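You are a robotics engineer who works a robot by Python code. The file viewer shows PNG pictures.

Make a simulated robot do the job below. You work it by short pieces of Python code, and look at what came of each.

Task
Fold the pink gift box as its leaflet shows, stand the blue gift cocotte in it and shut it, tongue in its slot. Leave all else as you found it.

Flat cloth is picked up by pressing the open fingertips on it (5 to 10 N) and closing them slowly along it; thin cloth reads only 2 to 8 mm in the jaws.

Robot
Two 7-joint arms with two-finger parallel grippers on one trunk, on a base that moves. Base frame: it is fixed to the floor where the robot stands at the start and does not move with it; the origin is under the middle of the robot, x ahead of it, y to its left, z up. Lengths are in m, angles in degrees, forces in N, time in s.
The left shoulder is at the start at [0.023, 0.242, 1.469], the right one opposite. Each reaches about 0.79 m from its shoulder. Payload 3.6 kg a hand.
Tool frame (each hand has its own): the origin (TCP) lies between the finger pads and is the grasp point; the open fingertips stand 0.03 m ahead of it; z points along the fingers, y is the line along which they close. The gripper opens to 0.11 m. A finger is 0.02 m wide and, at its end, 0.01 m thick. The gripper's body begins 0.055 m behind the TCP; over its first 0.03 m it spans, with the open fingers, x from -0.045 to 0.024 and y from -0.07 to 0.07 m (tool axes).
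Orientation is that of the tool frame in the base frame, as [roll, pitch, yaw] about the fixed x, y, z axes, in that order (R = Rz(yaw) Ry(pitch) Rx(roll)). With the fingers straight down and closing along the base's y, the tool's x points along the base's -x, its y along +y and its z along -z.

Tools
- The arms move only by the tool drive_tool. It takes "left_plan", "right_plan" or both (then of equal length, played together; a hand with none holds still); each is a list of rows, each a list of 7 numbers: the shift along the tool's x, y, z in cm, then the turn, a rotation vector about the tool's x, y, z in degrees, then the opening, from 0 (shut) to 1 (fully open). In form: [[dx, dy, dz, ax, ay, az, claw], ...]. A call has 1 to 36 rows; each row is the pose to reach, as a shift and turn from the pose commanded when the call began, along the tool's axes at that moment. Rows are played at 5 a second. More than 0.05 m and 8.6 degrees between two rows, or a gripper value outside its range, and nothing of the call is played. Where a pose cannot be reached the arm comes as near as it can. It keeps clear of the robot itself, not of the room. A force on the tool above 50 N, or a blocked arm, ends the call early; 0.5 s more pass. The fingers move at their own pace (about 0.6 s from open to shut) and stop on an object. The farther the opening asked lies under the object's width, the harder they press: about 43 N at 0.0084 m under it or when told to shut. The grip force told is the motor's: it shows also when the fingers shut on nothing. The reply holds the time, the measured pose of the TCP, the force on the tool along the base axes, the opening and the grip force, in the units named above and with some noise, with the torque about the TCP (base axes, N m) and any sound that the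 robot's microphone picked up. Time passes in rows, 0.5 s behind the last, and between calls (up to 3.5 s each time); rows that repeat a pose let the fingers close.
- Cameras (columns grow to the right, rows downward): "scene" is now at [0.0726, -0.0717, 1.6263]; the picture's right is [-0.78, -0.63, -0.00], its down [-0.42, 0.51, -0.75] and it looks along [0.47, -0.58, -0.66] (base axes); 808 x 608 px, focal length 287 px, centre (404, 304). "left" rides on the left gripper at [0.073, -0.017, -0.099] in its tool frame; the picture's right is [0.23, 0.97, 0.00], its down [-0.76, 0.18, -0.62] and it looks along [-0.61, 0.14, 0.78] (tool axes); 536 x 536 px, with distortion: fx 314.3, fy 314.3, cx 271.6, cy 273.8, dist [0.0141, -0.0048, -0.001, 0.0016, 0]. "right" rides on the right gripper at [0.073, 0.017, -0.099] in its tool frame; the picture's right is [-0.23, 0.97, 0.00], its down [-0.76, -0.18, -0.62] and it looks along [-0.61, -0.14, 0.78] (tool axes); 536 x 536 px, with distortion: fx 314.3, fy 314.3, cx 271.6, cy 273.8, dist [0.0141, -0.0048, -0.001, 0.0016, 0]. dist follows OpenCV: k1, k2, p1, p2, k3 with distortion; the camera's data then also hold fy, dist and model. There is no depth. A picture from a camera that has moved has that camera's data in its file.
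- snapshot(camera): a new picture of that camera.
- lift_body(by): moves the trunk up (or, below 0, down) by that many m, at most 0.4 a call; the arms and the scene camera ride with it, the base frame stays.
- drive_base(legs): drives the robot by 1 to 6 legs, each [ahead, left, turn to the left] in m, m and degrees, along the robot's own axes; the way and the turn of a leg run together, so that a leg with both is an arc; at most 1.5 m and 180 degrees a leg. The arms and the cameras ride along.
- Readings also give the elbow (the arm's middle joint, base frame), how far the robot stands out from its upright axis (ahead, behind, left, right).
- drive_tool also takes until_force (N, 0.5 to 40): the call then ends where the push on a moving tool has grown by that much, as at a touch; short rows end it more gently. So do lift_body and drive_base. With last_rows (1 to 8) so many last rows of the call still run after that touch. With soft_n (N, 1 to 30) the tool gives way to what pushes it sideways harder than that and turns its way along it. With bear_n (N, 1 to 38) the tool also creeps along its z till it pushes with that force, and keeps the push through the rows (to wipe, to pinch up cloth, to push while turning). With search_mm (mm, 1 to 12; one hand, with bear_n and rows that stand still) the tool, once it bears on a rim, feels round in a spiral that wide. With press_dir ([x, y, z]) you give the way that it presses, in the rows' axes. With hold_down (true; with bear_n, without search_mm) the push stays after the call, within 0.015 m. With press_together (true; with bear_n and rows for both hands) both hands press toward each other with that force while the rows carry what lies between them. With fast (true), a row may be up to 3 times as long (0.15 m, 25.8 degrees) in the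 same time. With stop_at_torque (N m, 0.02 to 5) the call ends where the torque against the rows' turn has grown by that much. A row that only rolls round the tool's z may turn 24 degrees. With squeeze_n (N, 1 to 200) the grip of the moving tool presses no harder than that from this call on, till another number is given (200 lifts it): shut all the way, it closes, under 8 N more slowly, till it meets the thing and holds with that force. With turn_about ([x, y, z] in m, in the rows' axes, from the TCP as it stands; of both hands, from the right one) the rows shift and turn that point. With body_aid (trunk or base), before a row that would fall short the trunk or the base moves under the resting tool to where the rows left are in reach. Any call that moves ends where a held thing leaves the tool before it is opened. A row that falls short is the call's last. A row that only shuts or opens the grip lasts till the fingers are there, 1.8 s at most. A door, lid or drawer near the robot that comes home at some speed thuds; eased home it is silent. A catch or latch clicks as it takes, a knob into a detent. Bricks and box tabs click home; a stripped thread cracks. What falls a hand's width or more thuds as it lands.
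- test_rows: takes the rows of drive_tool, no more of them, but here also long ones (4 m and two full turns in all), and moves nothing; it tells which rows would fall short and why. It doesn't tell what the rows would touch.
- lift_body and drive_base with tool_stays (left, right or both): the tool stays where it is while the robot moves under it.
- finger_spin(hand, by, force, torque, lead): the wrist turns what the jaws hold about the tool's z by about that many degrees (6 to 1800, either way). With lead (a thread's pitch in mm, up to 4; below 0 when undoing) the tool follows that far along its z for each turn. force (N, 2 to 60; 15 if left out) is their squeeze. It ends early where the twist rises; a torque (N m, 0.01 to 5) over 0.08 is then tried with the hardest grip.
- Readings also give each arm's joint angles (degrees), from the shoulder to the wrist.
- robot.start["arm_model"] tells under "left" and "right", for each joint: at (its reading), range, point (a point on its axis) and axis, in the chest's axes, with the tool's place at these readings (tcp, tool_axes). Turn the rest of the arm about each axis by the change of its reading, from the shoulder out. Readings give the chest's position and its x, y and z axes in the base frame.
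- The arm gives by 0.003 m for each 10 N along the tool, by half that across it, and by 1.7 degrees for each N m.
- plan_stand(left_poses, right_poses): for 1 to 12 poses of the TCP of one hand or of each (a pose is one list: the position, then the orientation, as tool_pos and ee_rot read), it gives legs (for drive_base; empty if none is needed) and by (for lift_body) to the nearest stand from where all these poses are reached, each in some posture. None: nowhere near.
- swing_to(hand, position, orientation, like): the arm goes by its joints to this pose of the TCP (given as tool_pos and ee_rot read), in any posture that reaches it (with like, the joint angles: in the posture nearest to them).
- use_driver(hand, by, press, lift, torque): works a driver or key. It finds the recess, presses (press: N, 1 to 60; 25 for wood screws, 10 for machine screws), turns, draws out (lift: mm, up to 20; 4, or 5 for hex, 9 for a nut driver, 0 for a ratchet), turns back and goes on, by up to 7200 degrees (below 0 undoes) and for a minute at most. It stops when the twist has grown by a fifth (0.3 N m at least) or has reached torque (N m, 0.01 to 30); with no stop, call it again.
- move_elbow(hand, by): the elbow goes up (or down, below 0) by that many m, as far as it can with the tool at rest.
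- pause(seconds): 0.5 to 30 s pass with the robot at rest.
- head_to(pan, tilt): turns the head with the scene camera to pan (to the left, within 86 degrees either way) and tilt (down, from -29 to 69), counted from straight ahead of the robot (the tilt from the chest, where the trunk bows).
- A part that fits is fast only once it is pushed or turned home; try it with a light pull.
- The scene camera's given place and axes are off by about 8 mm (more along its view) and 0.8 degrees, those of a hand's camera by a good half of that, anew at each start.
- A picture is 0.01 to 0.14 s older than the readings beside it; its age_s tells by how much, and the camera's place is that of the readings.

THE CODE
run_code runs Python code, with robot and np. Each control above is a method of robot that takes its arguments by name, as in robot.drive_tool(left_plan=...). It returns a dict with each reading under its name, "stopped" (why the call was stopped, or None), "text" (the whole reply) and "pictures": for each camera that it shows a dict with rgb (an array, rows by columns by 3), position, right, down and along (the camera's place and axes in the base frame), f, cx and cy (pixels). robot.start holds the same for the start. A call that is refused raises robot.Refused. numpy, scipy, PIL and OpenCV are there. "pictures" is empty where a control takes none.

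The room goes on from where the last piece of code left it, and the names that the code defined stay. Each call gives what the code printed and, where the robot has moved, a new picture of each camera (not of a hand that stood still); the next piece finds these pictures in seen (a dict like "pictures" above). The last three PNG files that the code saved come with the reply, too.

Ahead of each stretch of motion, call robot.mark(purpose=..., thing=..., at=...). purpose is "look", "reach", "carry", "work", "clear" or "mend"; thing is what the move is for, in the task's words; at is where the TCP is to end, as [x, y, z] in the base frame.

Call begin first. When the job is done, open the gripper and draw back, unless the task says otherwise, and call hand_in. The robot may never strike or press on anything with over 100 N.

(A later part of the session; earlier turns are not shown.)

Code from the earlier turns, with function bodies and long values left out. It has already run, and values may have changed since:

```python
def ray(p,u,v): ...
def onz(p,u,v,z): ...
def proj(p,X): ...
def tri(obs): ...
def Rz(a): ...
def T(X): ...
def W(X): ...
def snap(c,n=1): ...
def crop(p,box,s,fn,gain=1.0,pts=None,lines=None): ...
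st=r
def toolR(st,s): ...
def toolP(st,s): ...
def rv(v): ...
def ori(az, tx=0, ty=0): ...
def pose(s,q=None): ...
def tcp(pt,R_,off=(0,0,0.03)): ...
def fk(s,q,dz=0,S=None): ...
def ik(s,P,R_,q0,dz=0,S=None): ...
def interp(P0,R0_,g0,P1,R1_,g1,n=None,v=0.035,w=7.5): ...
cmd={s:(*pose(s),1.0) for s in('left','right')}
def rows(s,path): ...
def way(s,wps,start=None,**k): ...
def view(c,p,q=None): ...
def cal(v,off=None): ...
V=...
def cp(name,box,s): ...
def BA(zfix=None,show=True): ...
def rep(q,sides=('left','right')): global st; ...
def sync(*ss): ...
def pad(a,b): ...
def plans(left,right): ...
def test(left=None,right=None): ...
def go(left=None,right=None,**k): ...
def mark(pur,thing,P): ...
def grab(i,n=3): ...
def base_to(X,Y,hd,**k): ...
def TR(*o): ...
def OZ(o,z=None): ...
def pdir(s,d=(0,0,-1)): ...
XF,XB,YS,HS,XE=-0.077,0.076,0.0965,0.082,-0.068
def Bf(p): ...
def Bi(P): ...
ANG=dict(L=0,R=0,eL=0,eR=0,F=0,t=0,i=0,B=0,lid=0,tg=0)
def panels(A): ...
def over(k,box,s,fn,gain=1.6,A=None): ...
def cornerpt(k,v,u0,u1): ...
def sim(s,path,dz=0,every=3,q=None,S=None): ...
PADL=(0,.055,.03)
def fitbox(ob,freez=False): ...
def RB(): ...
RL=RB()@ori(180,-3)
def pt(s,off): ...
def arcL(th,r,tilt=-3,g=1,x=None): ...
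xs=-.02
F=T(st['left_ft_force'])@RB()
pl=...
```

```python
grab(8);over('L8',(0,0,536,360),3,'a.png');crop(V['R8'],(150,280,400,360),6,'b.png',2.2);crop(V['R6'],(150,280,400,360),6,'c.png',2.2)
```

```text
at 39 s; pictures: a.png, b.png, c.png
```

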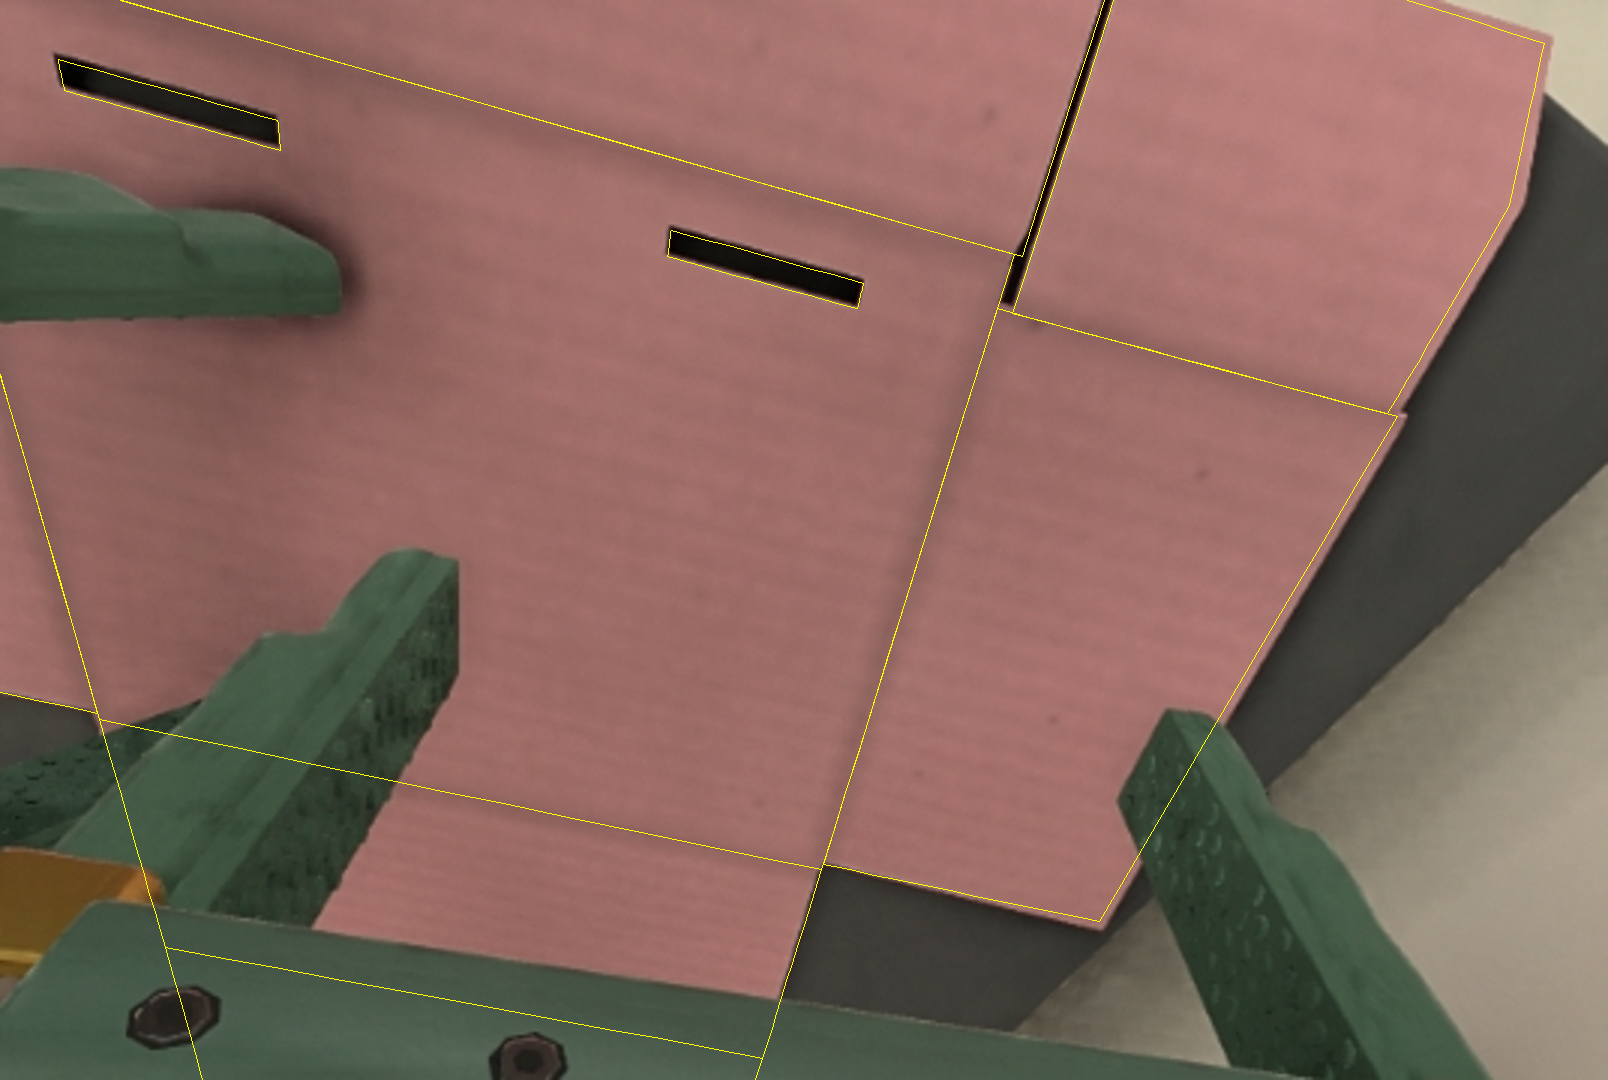

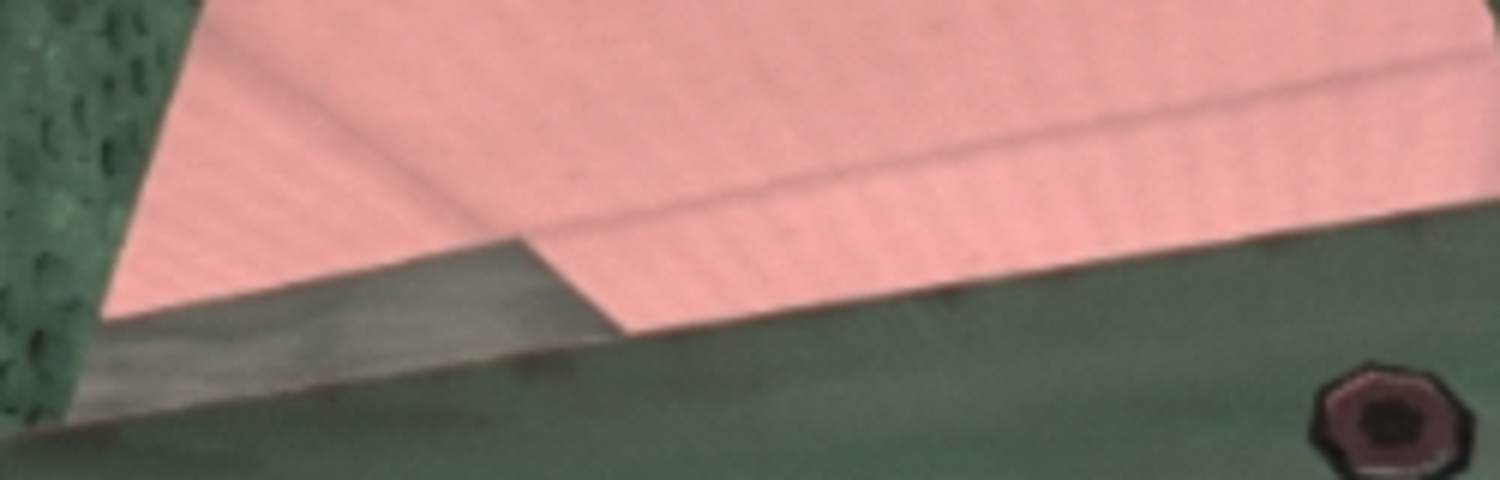

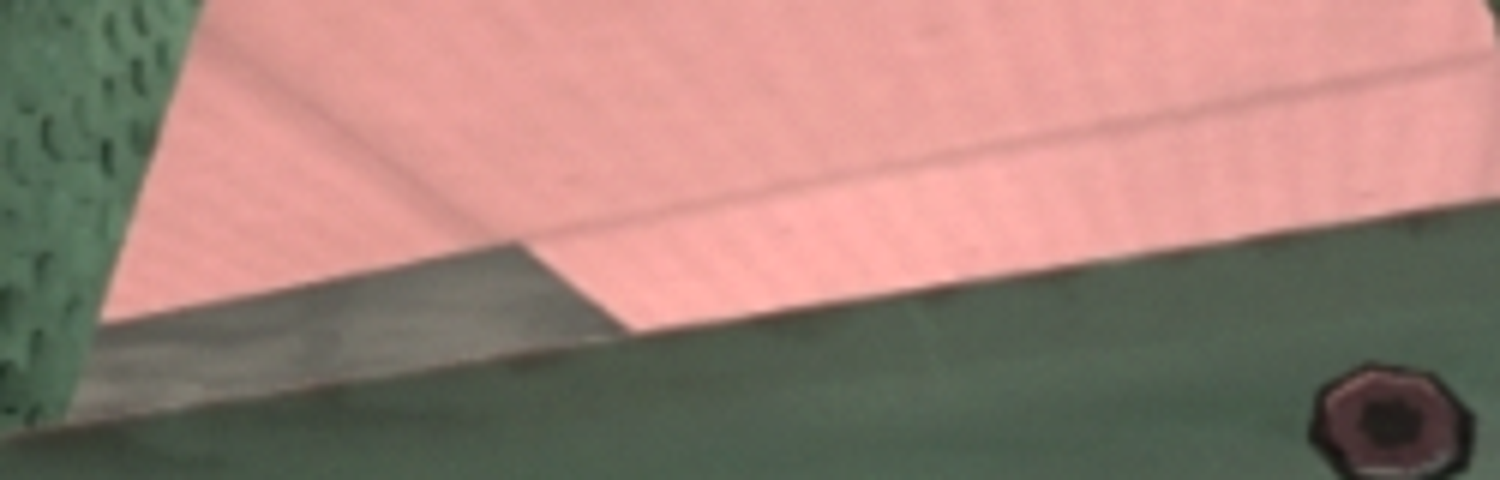

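```python
def onB(o,ax,val):
    p,d=ray(V[o[0]],o[1],o[2]);p=Bi(p);d=d@RB();return p+d*(val-p[ax])/d[ax]
for k,a,b in(('R8',(522,237),(625,332)),('R6',(522,243),(635,330))):
    f=cp(k,(150,280),6);p=onB(f(*a),2,0);print(p,onB(f(*b),0,p[0]))
print(onB(cp('L8',(0,0),3)(1407,413),1,.179))
xs=-.045
R5=RB()@ori(180,-4)
pl=way('left',[(tcp(Bf([xs,.187,.016]),R5,PADL),R5,1,4),(tcp(Bf([xs,.185,0]),R5,PADL),R5,1,2),(tcp(Bf([xs,.1755,0]),R5,PADL),R5,1,3)])
mark('mend','pink gift box, left side wall',pl[-1][0]);go(pl);print(pt('left',PADL))
F=T(st['left_ft_force'])@RB();print(F)
if 2<F[1]<22:
    pl=[arcL(t,r,tl) for t,r,tl in ((5,.0787,-4),(12,.078,-5),(20,.0775,-6),(30,.0765,-7),(40,.075,-9))]
    mark('work','pink gift box, left side wall',pl[-1][0]);go(pl);print(pt('left',PADL))
```

```text
[0.0734 0.0993 0.    ] [0.0734 0.1451 0.0035]
[0.0733 0.0987 0.    ] [0.0733 0.1504 0.0004]
[-0.0692  0.179   0.0019]
t 40.8 stopped: None
left tip [0.9425 0.2932 0.8532] dcmd [-0.8  2.2 -1.4] F [1.3 6.3 0.3] M [ 0.22  0.04 -0.09] open 0.1099 0.5 elb [0.662 0.299 1.144] q [40.3, 28.7, -56.1, 71.4, 79.1, -93.6, 44.0]
right tip [1.0287 0.1539 0.8567] dcmd [-0.   0.1  0. ] F [-1.  -9.  29.2] M [-0.16  0.1   0.21] open 0.0881 0.1 elb [ 0.989 -0.213  1.129] q [41.1, 3.9, -64.5, 62.0, 64.4, -66.2, -4.1]
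  > right_still pressing with: 28
  > left joints allow a turn about the tool's z of: [210.0, -130.0]
  > stops so far: 1
[-0.0453  0.1781 -0.001 ]
[2.8244 5.7378 0.3   ]
t 42.3 stopped: None
left tip [0.9487 0.2746 0.9074] dcmd [ 0.1  3.4 -0. ] F [-3.9  5.9  2.8] M [0.35 0.13 0.04] open 0.1099 0.8 elb [0.654 0.309 1.162] q [42.3, 32.0, -54.9, 81.4, 88.3, -101.3, 51.8]
right tip [1.0286 0.1539 0.8567] dcmd [-0.1  0.2  0. ] F [ 1.  -6.1 28. ] M [-0.16  0.12  0.29] open 0.0881 0.0 elb [ 0.989 -0.213  1.129] q [41.1, 3.9, -64.5, 62.0, 64.5, -66.2, -4.2]
  > right_still pressing with: 28
  > left joints allow a turn about the tool's z of: [220.0, -120.0]
  > stops so far: 1
[-0.0441  0.1582  0.0495]
at 42 s; pictures: scene, left
```

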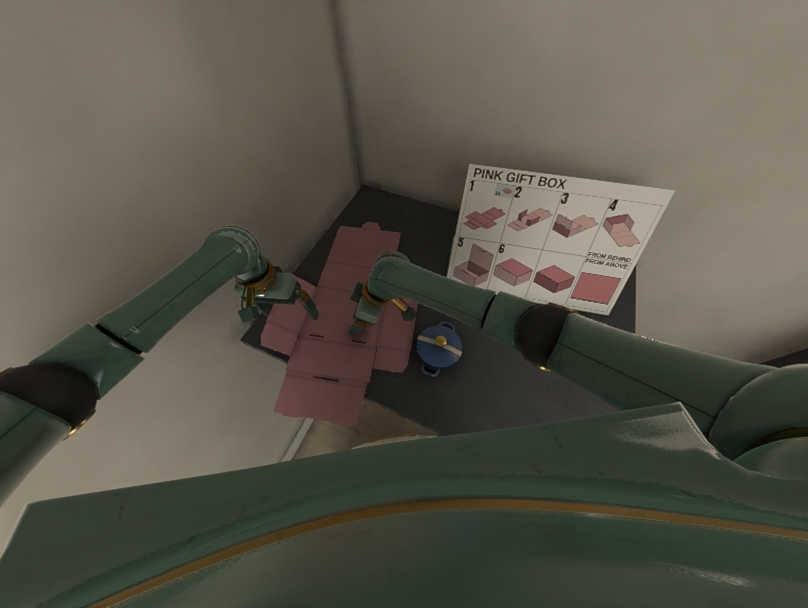

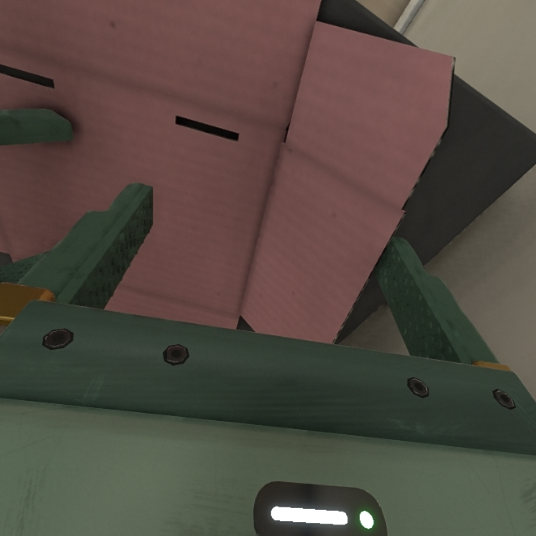

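```python
pl=[arcL(t,r,tl,g) for t,r,tl,g in ((47,.0745,-13,1),(54,.073,-17,1),(61,.071,-20,1),(68,.069,-20,.86),(75,.068,-20,.72),(82,.068,-20,.58),(89,.068,-20,.44),(96,.068,-20,.3),(103,.068,-20,.3),(110,.068,-20,.3),(115.5,.068,-20,.3))]
sim('left',pl)
mark('work','pink gift box, left side wall',pl[-1][0]);go(pl);print(pt('left',PADL),T(st['left_ft_force'])@RB())
grab(9,1)
pl=[arcL(t,.068,tl,.3) for t,tl in ((105,-18),(93,-14),(82,-10),(74,-6))]
mark('work','pink gift box, left side wall',pl[-1][0]);go(pl);grab(10)
over('L9',(0,0,536,360),2.5,'a.png',A=dict(ANG,L=118));over('L10',(0,0,536,360),2.5,'b.png',A=dict(ANG,L=90));over('R10',(0,100,536,380),3,'c.png',2,A=dict(ANG,L=90))
```

```text
left 2 [  42.   33.  -50.   81.   99. -100.   47.] err 0.0 elb [0.647 0.314 1.162] wr [0.935 0.323 1.138]
left 5 [  41.   32.  -50.   81.   99. -100.   47.] err 0.0 elb [0.647 0.312 1.161] wr [0.936 0.32  1.136]
left 8 [ 41.  31. -51.  81.  97. -99.  47.] err 0.0 elb [0.65  0.307 1.157] wr [0.938 0.31  1.129]
left 10 [ 40.  30. -52.  81.  96. -98.  48.] err 0.0 elb [0.654 0.302 1.152] wr [0.942 0.297 1.124]
t 44.7 stopped: None
left tip [0.9607 0.2247 0.917 ] dcmd [-0.3  0.4 -0.6] F [-0.8  1.8  1.8] M [0.02 0.02 0.  ] open 0.033 0.4 elb [0.655 0.302 1.152] q [40.4, 30.5, -52.2, 81.7, 95.8, -97.9, 48.6]
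right tip [1.0286 0.1539 0.8567] dcmd [-0.   0.1  0. ] F [ 0.1 -7.  28.5] M [-0.08  0.09  0.26] open 0.0881 0.0 elb [ 0.989 -0.213  1.129] q [41.1, 3.9, -64.5, 61.9, 64.5, -66.2, -4.2]
  > right_still pressing with: 28
  > left joints allow a turn about the tool's z of: [220.0, -120.0]
  > stops so far: 1
[-0.0452  0.1042  0.0479] [-0.3585  1.9803  1.8   ]
t 46.0 stopped: None
left tip [0.9486 0.2705 0.9183] dcmd [-0.4  0.9  0.5] F [0.7 1.  0. ] M [-0.02 -0.02  0.  ] open 0.033 0.4 elb [0.657 0.315 1.163] q [43.6, 32.5, -56.6, 83.8, 88.8, -103.2, 55.5]
right tip [1.0286 0.1539 0.8567] dcmd [-0.   0.1  0. ] F [-0.6 -7.6 28.8] M [-0.08  0.11  0.19] open 0.0881 0.1 elb [ 0.989 -0.213  1.129] q [41.1, 3.9, -64.5, 62.0, 64.4, -66.2, -4.2]
  > right_still pressing with: 28
  > left joints allow a turn about the tool's z of: [220.0, -110.0]
  > stops so far: 1
at 46 s; pictures: scene, left, a.png, b.png, c.png
```

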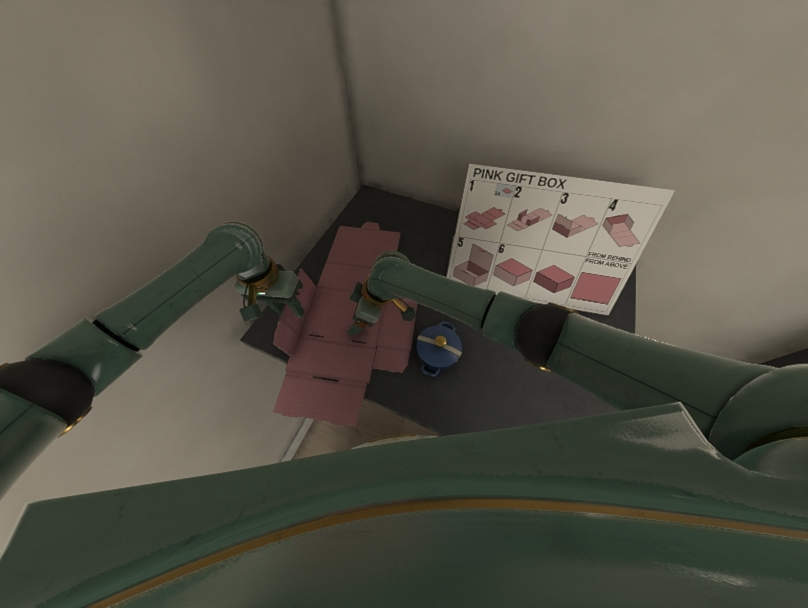

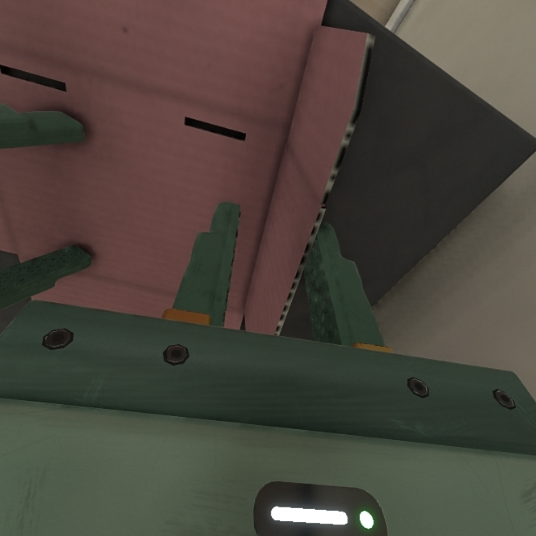

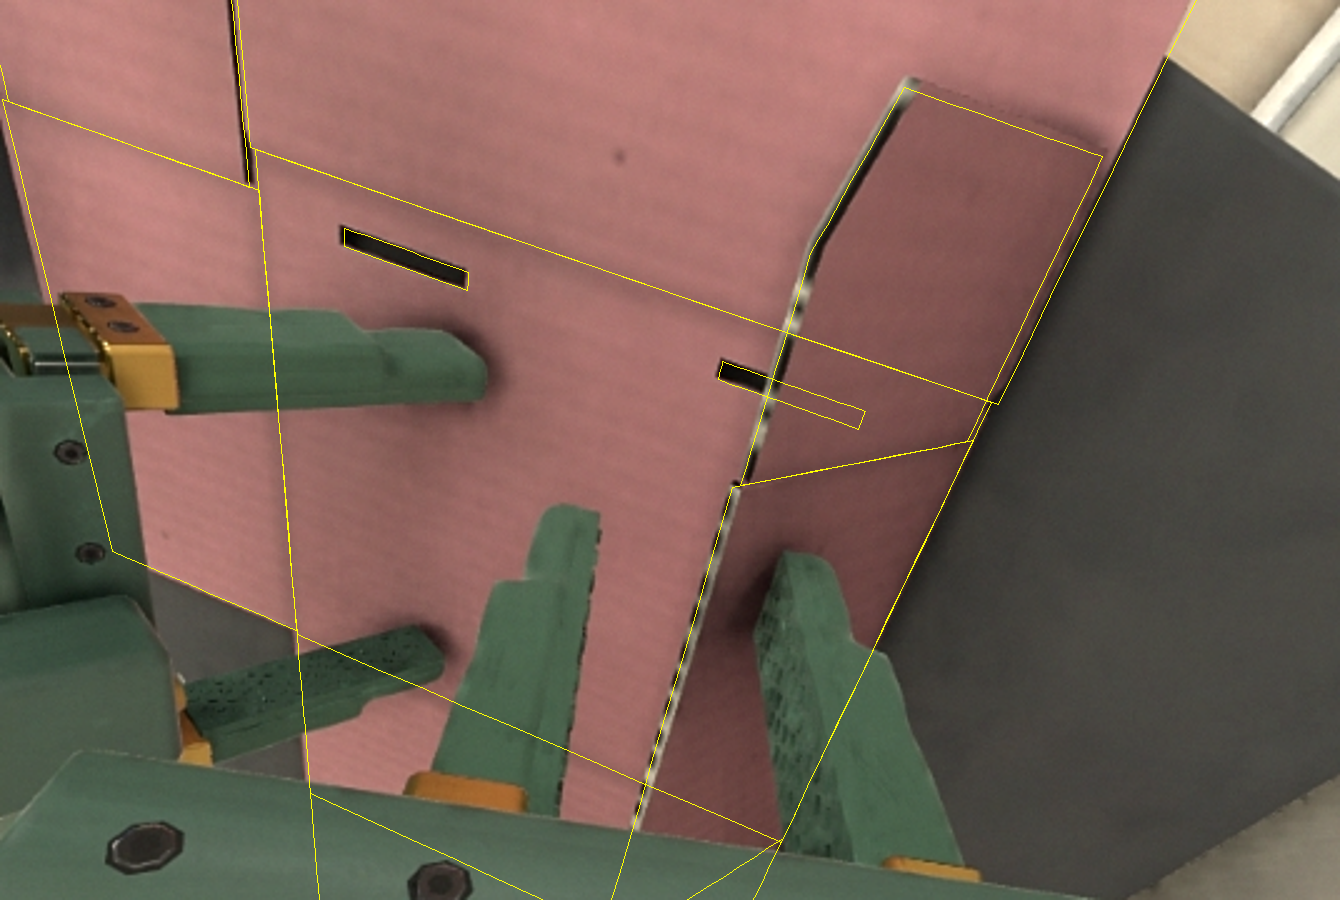

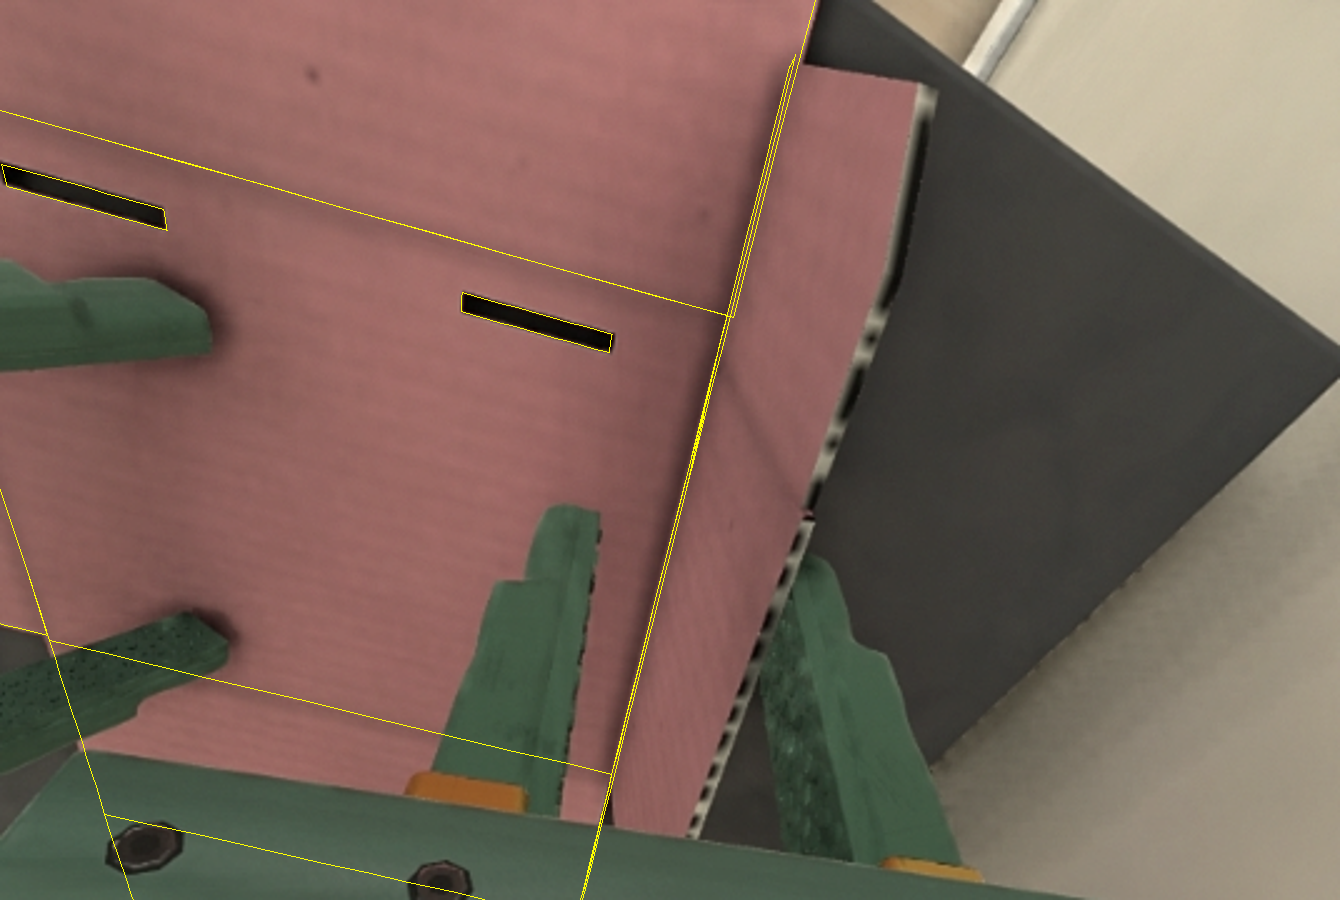

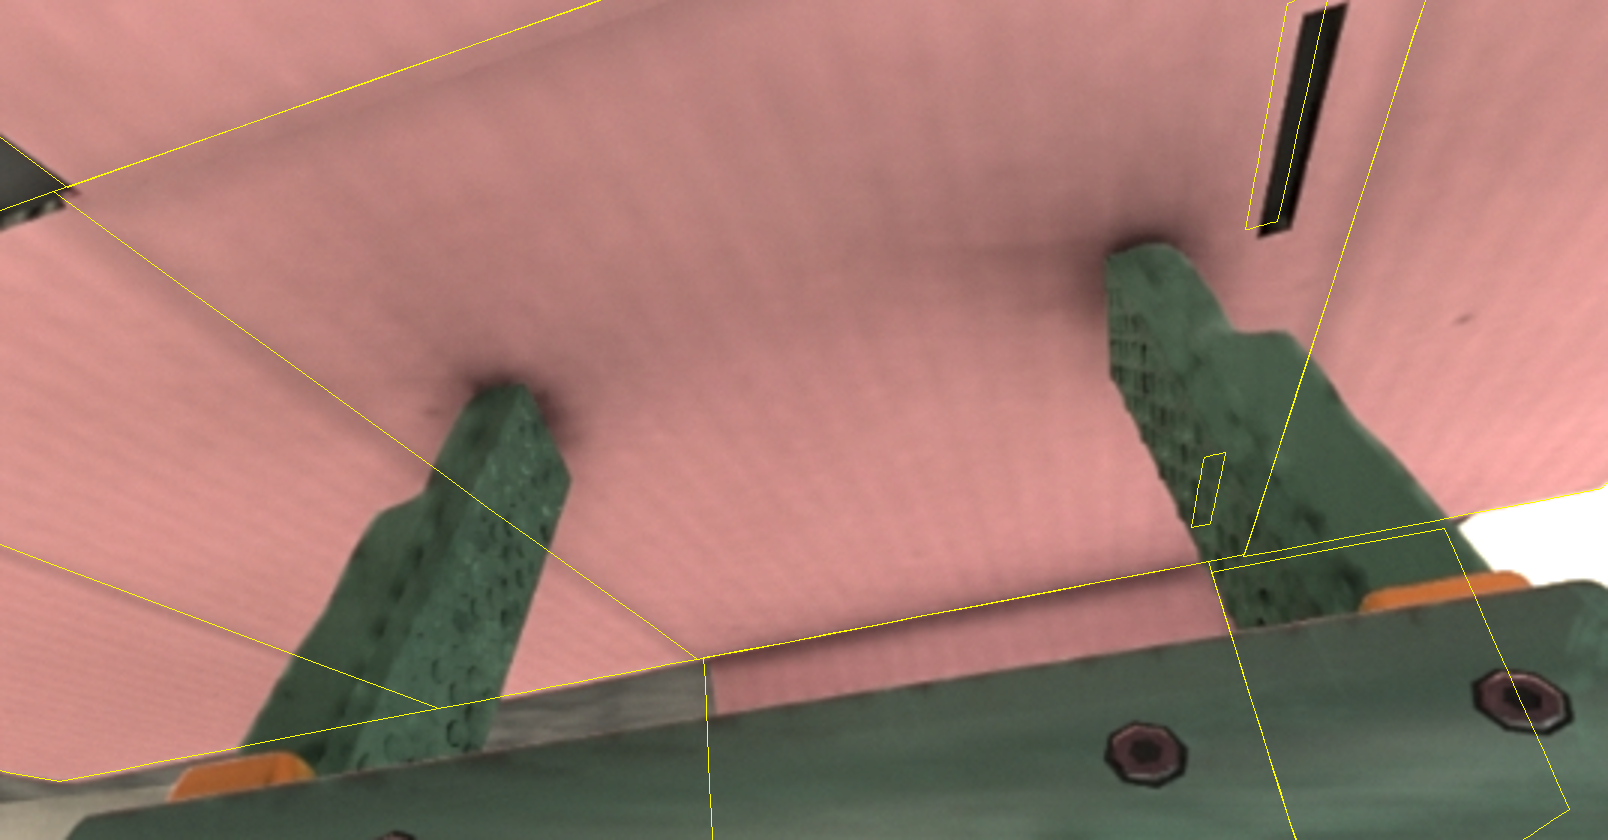

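```python
def mf(s,sec=1.0):
    global st
    q=robot.pause(seconds=sec);st=q
    k=s+'_mean force';F=T(q[k] if k in q else q[s+'_ft_force'])@RB();print('mean F (box)',F.round(2));return F
mf('left')
pl=[arcL(t,.068,tl,g) for t,tl,g in ((88,-12,.3),(103,-17,.3),(117,-20,.3),(128,-20,.3),(136,-20,.3),(142,-20,.3))]
mark('work','pink gift box, left side wall',pl[-1][0]);go(pl,until_force=12);p=pt('left',(0,.0165,.03));print(p,np.degrees(np.arctan2(p[2],p[1]-YS)))
mf('left');grab(11,1);over('L11',(0,0,536,360),2.5,'a.png',A=dict(ANG,L=145))
```

```text
mean F (box) [0.43 0.65 0.34]
t 50.4 stopped: None
left tip [0.9668 0.2017 0.8984] dcmd [-0.4  0.8  0.3] F [-0.2  3.9  3.2] M [0.14 0.03 0.  ] open 0.0332 1.1 elb [0.663 0.29  1.146] q [39.3, 27.8, -53.9, 80.5, 92.1, -94.9, 48.9]
right tip [1.0286 0.154  0.8567] dcmd [-0.   0.3  0. ] F [ 0.5 -6.8 28.3] M [-0.1   0.1   0.21] open 0.0881 0.1 elb [ 0.989 -0.213  1.129] q [41.1, 3.9, -64.5, 61.9, 64.5, -66.2, -4.2]
  > right_still pressing with: 28
  > left joints allow a turn about the tool's z of: [220.0, -120.0]
  > stops so far: 1
[-0.045   0.0441  0.0422] 141.13765979965572
mean F (box) [1.13 3.37 3.46]
at 52 s; pictures: scene, left, a.png
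```

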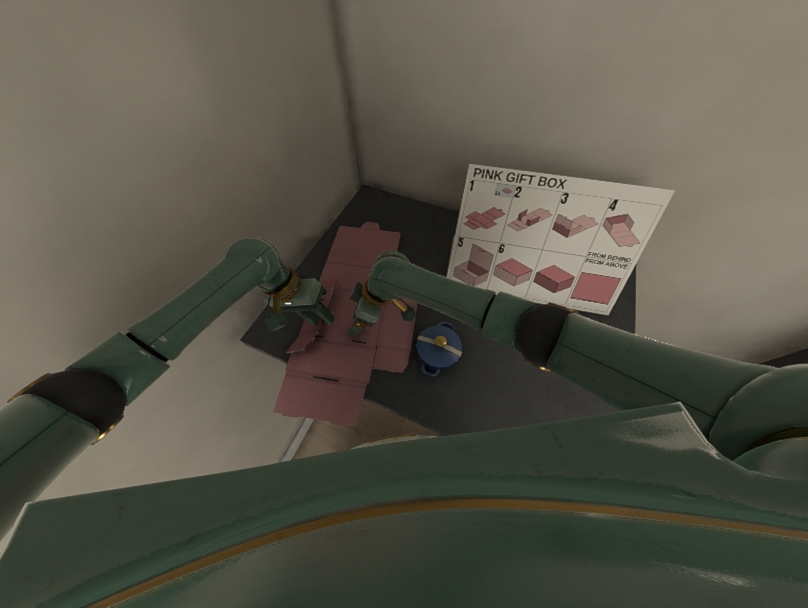

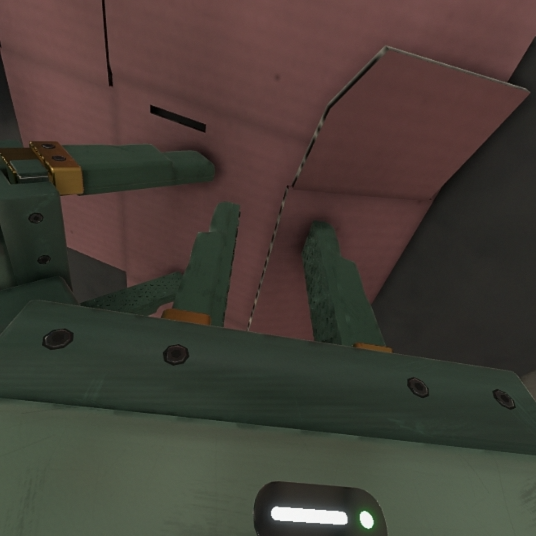

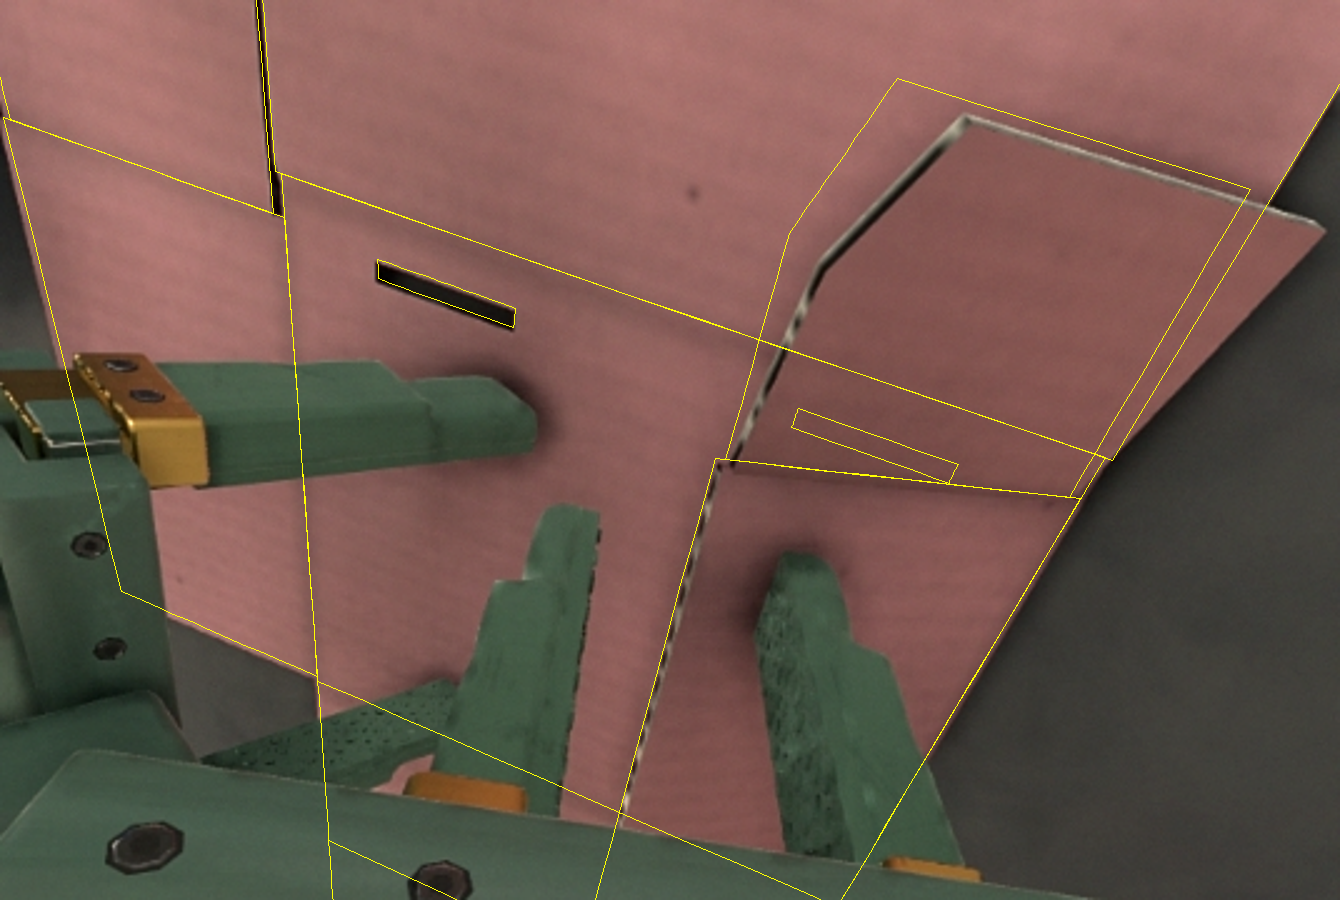

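```python
pl=[arcL(t,.068,tl,.3) for t,tl in ((130,-20),(116,-18),(102,-14),(90,-10),(79,-6))]
mark('work','pink gift box, left side wall',pl[-1][0]);go(pl);grab(12)
over('L12',(0,0,536,360),3,'b.png',A=dict(ANG,L=90))
```

```text
t 53.0 stopped: None
left tip [0.9511 0.2643 0.9197] dcmd [0.5 0.1 0.5] F [-0. -1.  0.] M [-0.   -0.02  0.01] open 0.0328 0.3 elb [0.66  0.316 1.167] q [44.2, 32.3, -57.8, 84.5, 88.8, -103.3, 56.9]
right tip [1.0286 0.154  0.8567] dcmd [-0.   0.3  0. ] F [-0.1 -6.3 28.2] M [-0.1   0.1   0.19] open 0.0881 0.1 elb [ 0.989 -0.213  1.129] q [41.1, 3.9, -64.5, 62.0, 64.4, -66.1, -4.2]
  > right_still pressing with: 28
  > left joints allow a turn about the tool's z of: [220.0, -110.0]
  > stops so far: 1
at 53 s; pictures: scene, left, b.png
```

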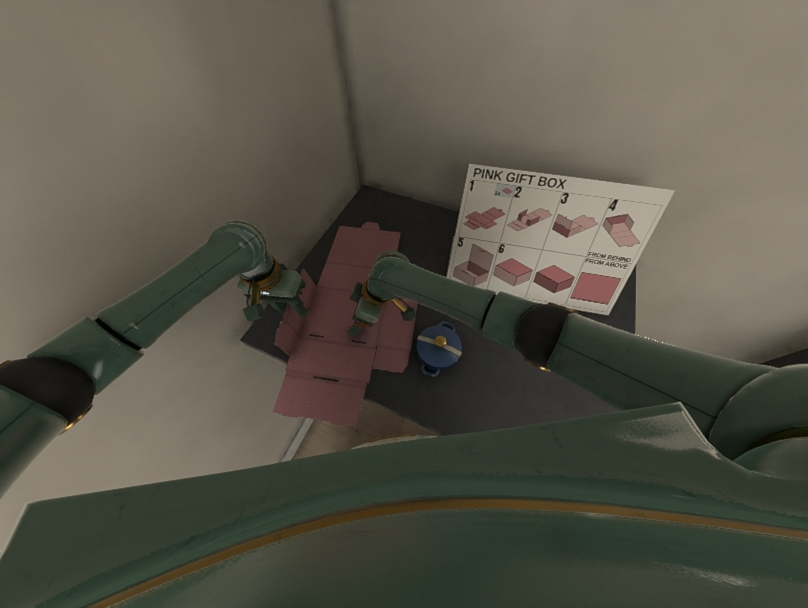

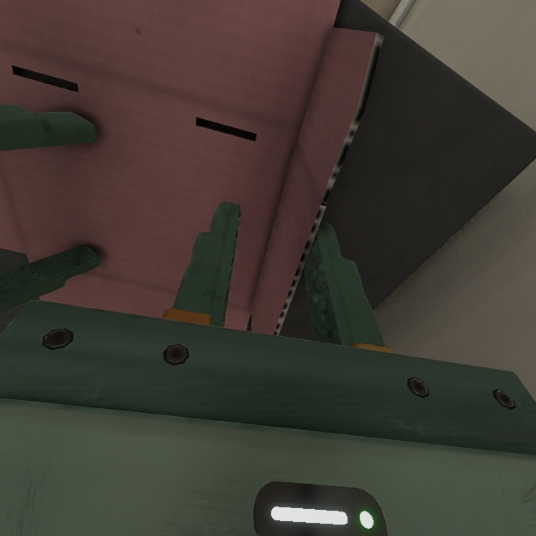

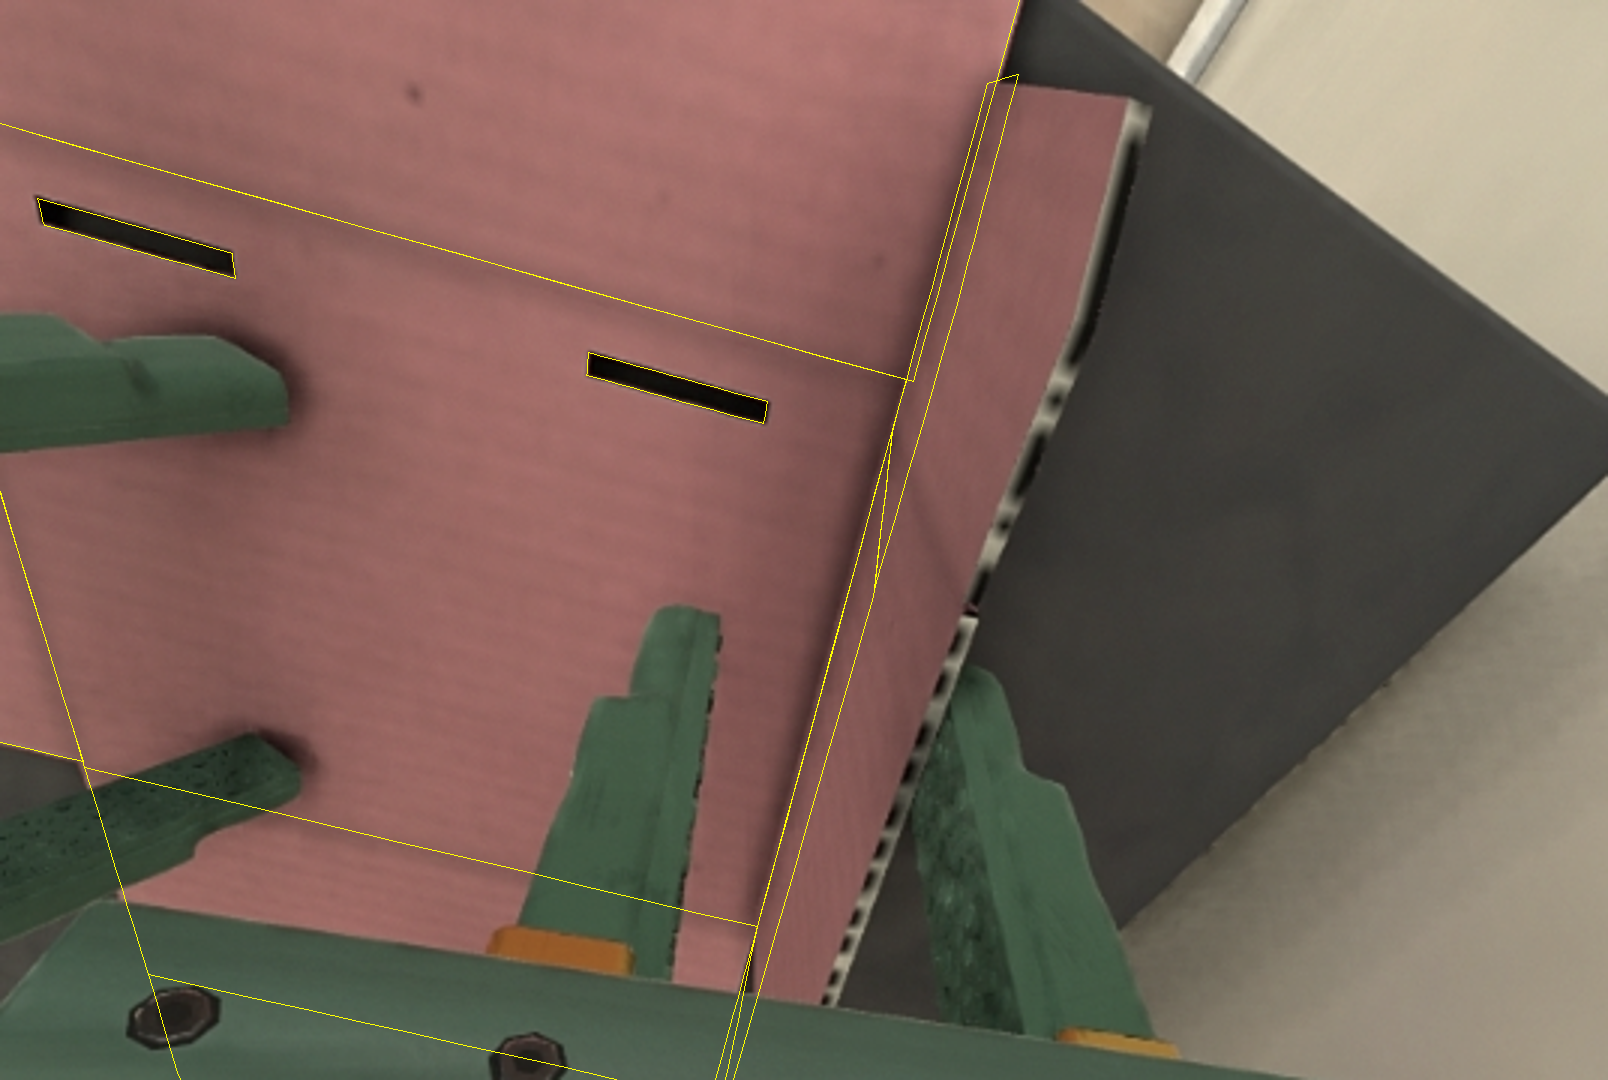

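```python
def LP(p,az=180,tilt=0,ty=0,g=.3,side=1):
    R_=RB()@ori(az,tilt,ty);return (tcp(Bf(p),R_,(0,side*.055*g,.03)),R_,g)
pl=way('left',[(*LP([-.06,YS+.036,.06],g=.52,tilt=-3),2),(*LP([-.105,YS+.045,.05],g=.6),3)])
sim('left',pl)
mark('reach','pink gift box, left ear',pl[-1][0]);go(pl);grab(13)
over('L13',(0,0,536,360),3,'b.png',A=dict(ANG,L=75))
```

```text
left 2 [  41.   36.  -59.   91.   85. -103.   60.] err 0.0 elb [0.633 0.32  1.164] wr [0.916 0.276 1.128]
left 4 [  38.   40.  -60.   97.   82. -103.   64.] err 0.0 elb [0.609 0.325 1.163] wr [0.889 0.264 1.121]
t 54.3 stopped: None
left tip [0.889  0.2632 0.9005] dcmd [ 0.4 -0.7 -0.2] F [-0.2  0.  -1.1] M [ 0.03  0.02 -0.01] open 0.066 0.1 elb [0.611 0.322 1.165] q [37.8, 40.1, -60.6, 97.6, 82.2, -102.6, 64.0]
right tip [1.0286 0.154  0.8567] dcmd [-0.   0.3  0. ] F [-0.5 -6.2 27.8] M [-0.07  0.11  0.22] open 0.0881 0.0 elb [ 0.989 -0.213  1.129] q [41.1, 3.9, -64.5, 61.9, 64.4, -66.1, -4.2]
  > right_still pressing with: 28
  > left joints allow a turn about the tool's z of: [230.0, -110.0]
  > stops so far: 1
at 54 s; pictures: scene, left, b.png
```

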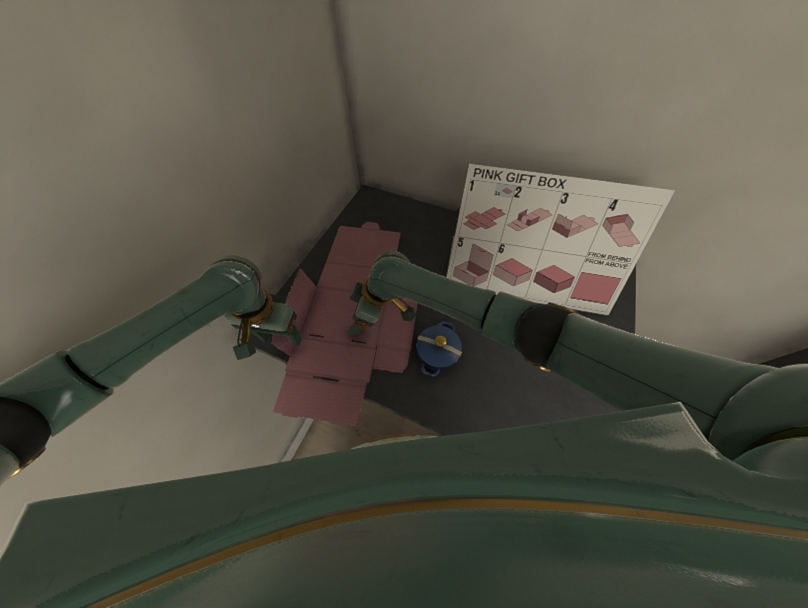

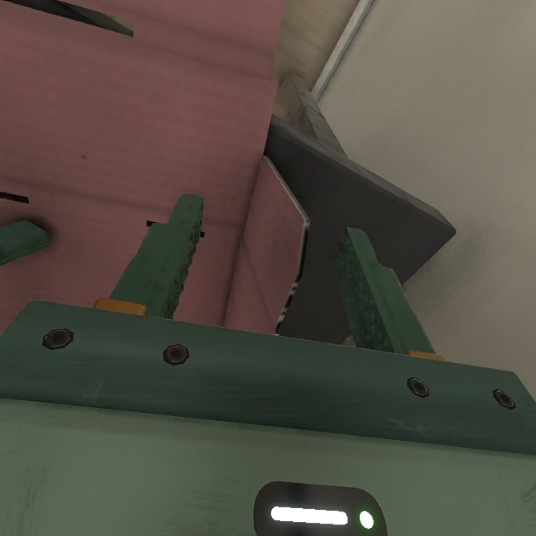

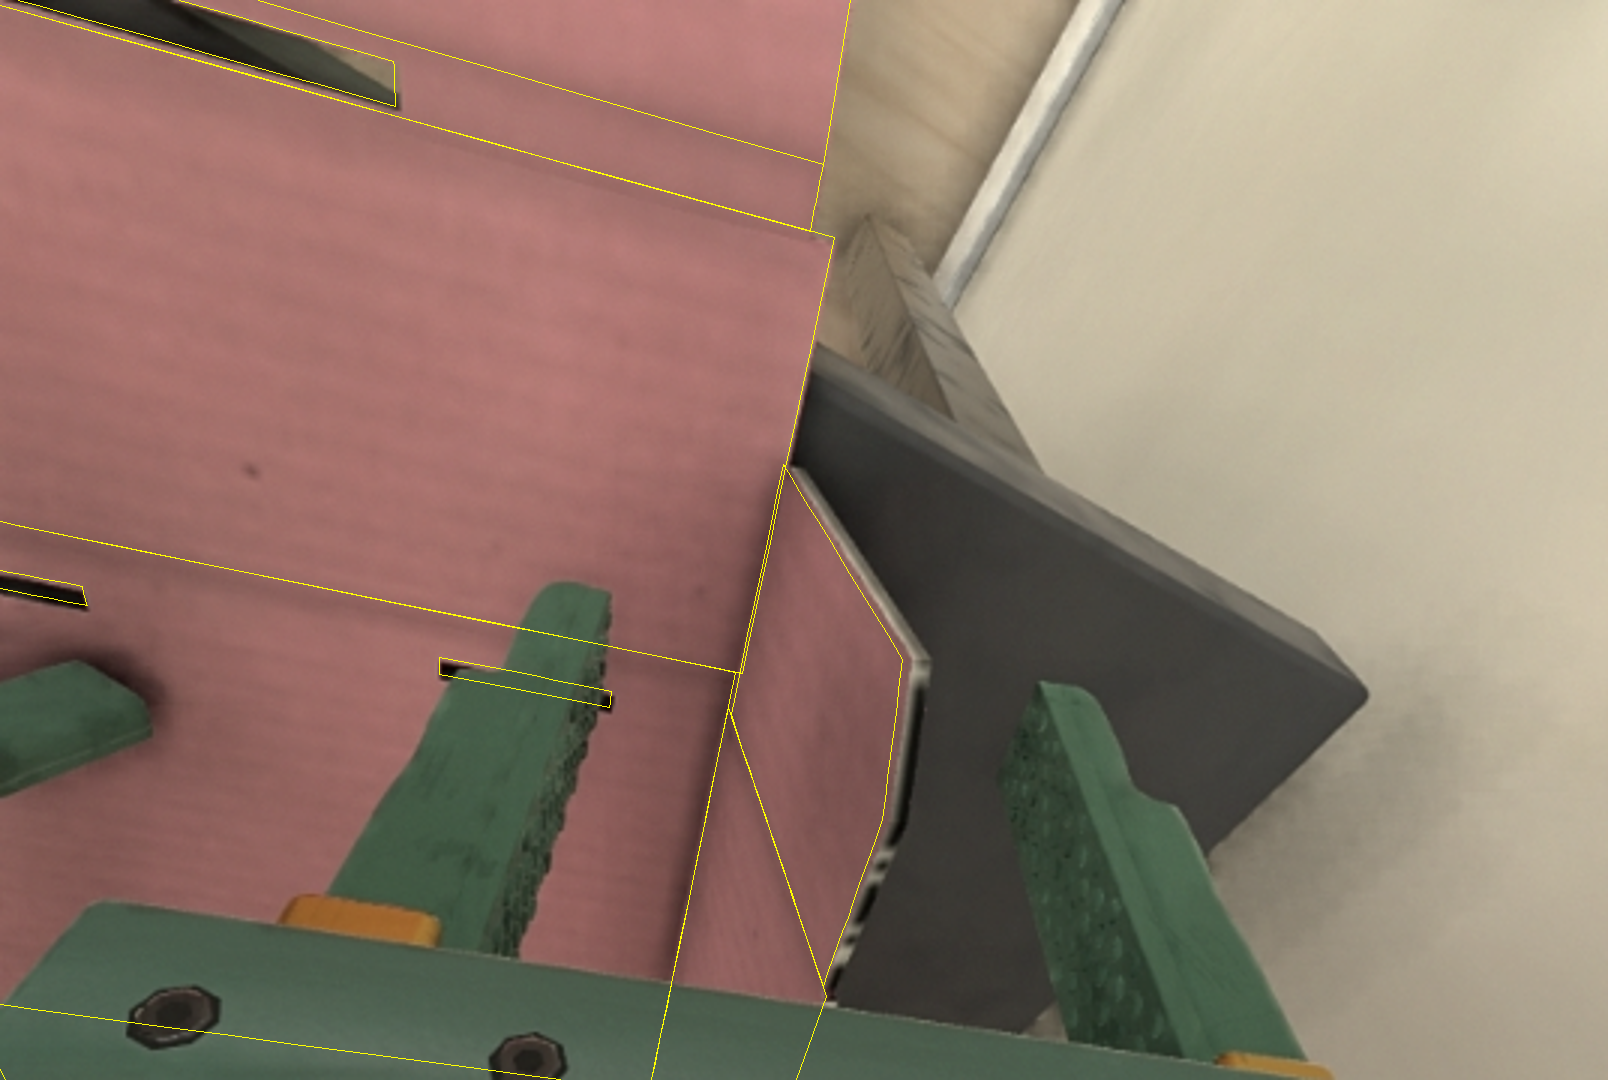

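```python
ANG['L']=74.5
def earP(e,sg=1,r=.043,z=.015,g=.2):
    a=np.radians(e);d=np.array([-np.cos(a),-np.sin(a)]);n=np.array([-np.sin(a),np.cos(a)])
    c=np.array([XE,YS+.0015])+r*d+.0015*n
    ypad=c[1]-0.01*np.clip((e-75)/30,0,1)
    return LP([c[0]-.01,sg*ypad,z],g=g,side=sg)
pl=way('left',[(*LP([-.113,YS+.028,.02],g=.45),2),(*LP([-.114,YS+.012,.015],g=.3),1)])
pl+=[earP(e,r=min(.043,.036+e*.0002)) for e in (0,15,30,45,60,75,90,105,118,130,140,148)]
sim('left',pl,every=4)
mark('work','pink gift box, left ear',pl[-1][0]);go(pl);grab(14,1)
over('L14',(0,0,536,360),3,'a.png',A=dict(ANG,eL=148))
```

```text
left 3 [ 35.  37. -62.  94.  76. -98.  63.] err 0.0 elb [0.61  0.31  1.147] wr [0.885 0.242 1.086]
left 7 [  36.   31.  -64.   92.   76. -101.   67.] err 0.0 elb [0.635 0.294 1.138] wr [0.907 0.209 1.086]
left 11 [  41.   24.  -64.   82.   76. -100.   64.] err 0.0 elb [0.675 0.277 1.139] wr [0.951 0.208 1.086]
left 14 [ 42.  23. -63.  77.  76. -99.  60.] err 0.0 elb [0.684 0.277 1.145] wr [0.963 0.226 1.086]
t 57.6 stopped: None
left tip [0.9632 0.2252 0.865 ] dcmd [-0.1 -0.8 -0.7] F [-1.9 -0.4  0.8] M [0.   0.   0.05] open 0.0222 0.1 elb [0.686 0.275 1.141] q [41.0, 23.1, -61.3, 77.6, 75.5, -100.0, 59.7]
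right tip [1.0287 0.1541 0.8567] dcmd [0.  0.4 0. ] F [-0.8 -5.2 27.7] M [-0.08  0.14  0.22] open 0.0881 0.0 elb [ 0.989 -0.213  1.129] q [41.1, 3.9, -64.5, 61.9, 64.4, -66.1, -4.1]
  > right_still pressing with: 28
  > left joints allow a turn about the tool's z of: [230.0, -140.0]
  > stops so far: 1
at 58 s; pictures: scene, left, a.png
```

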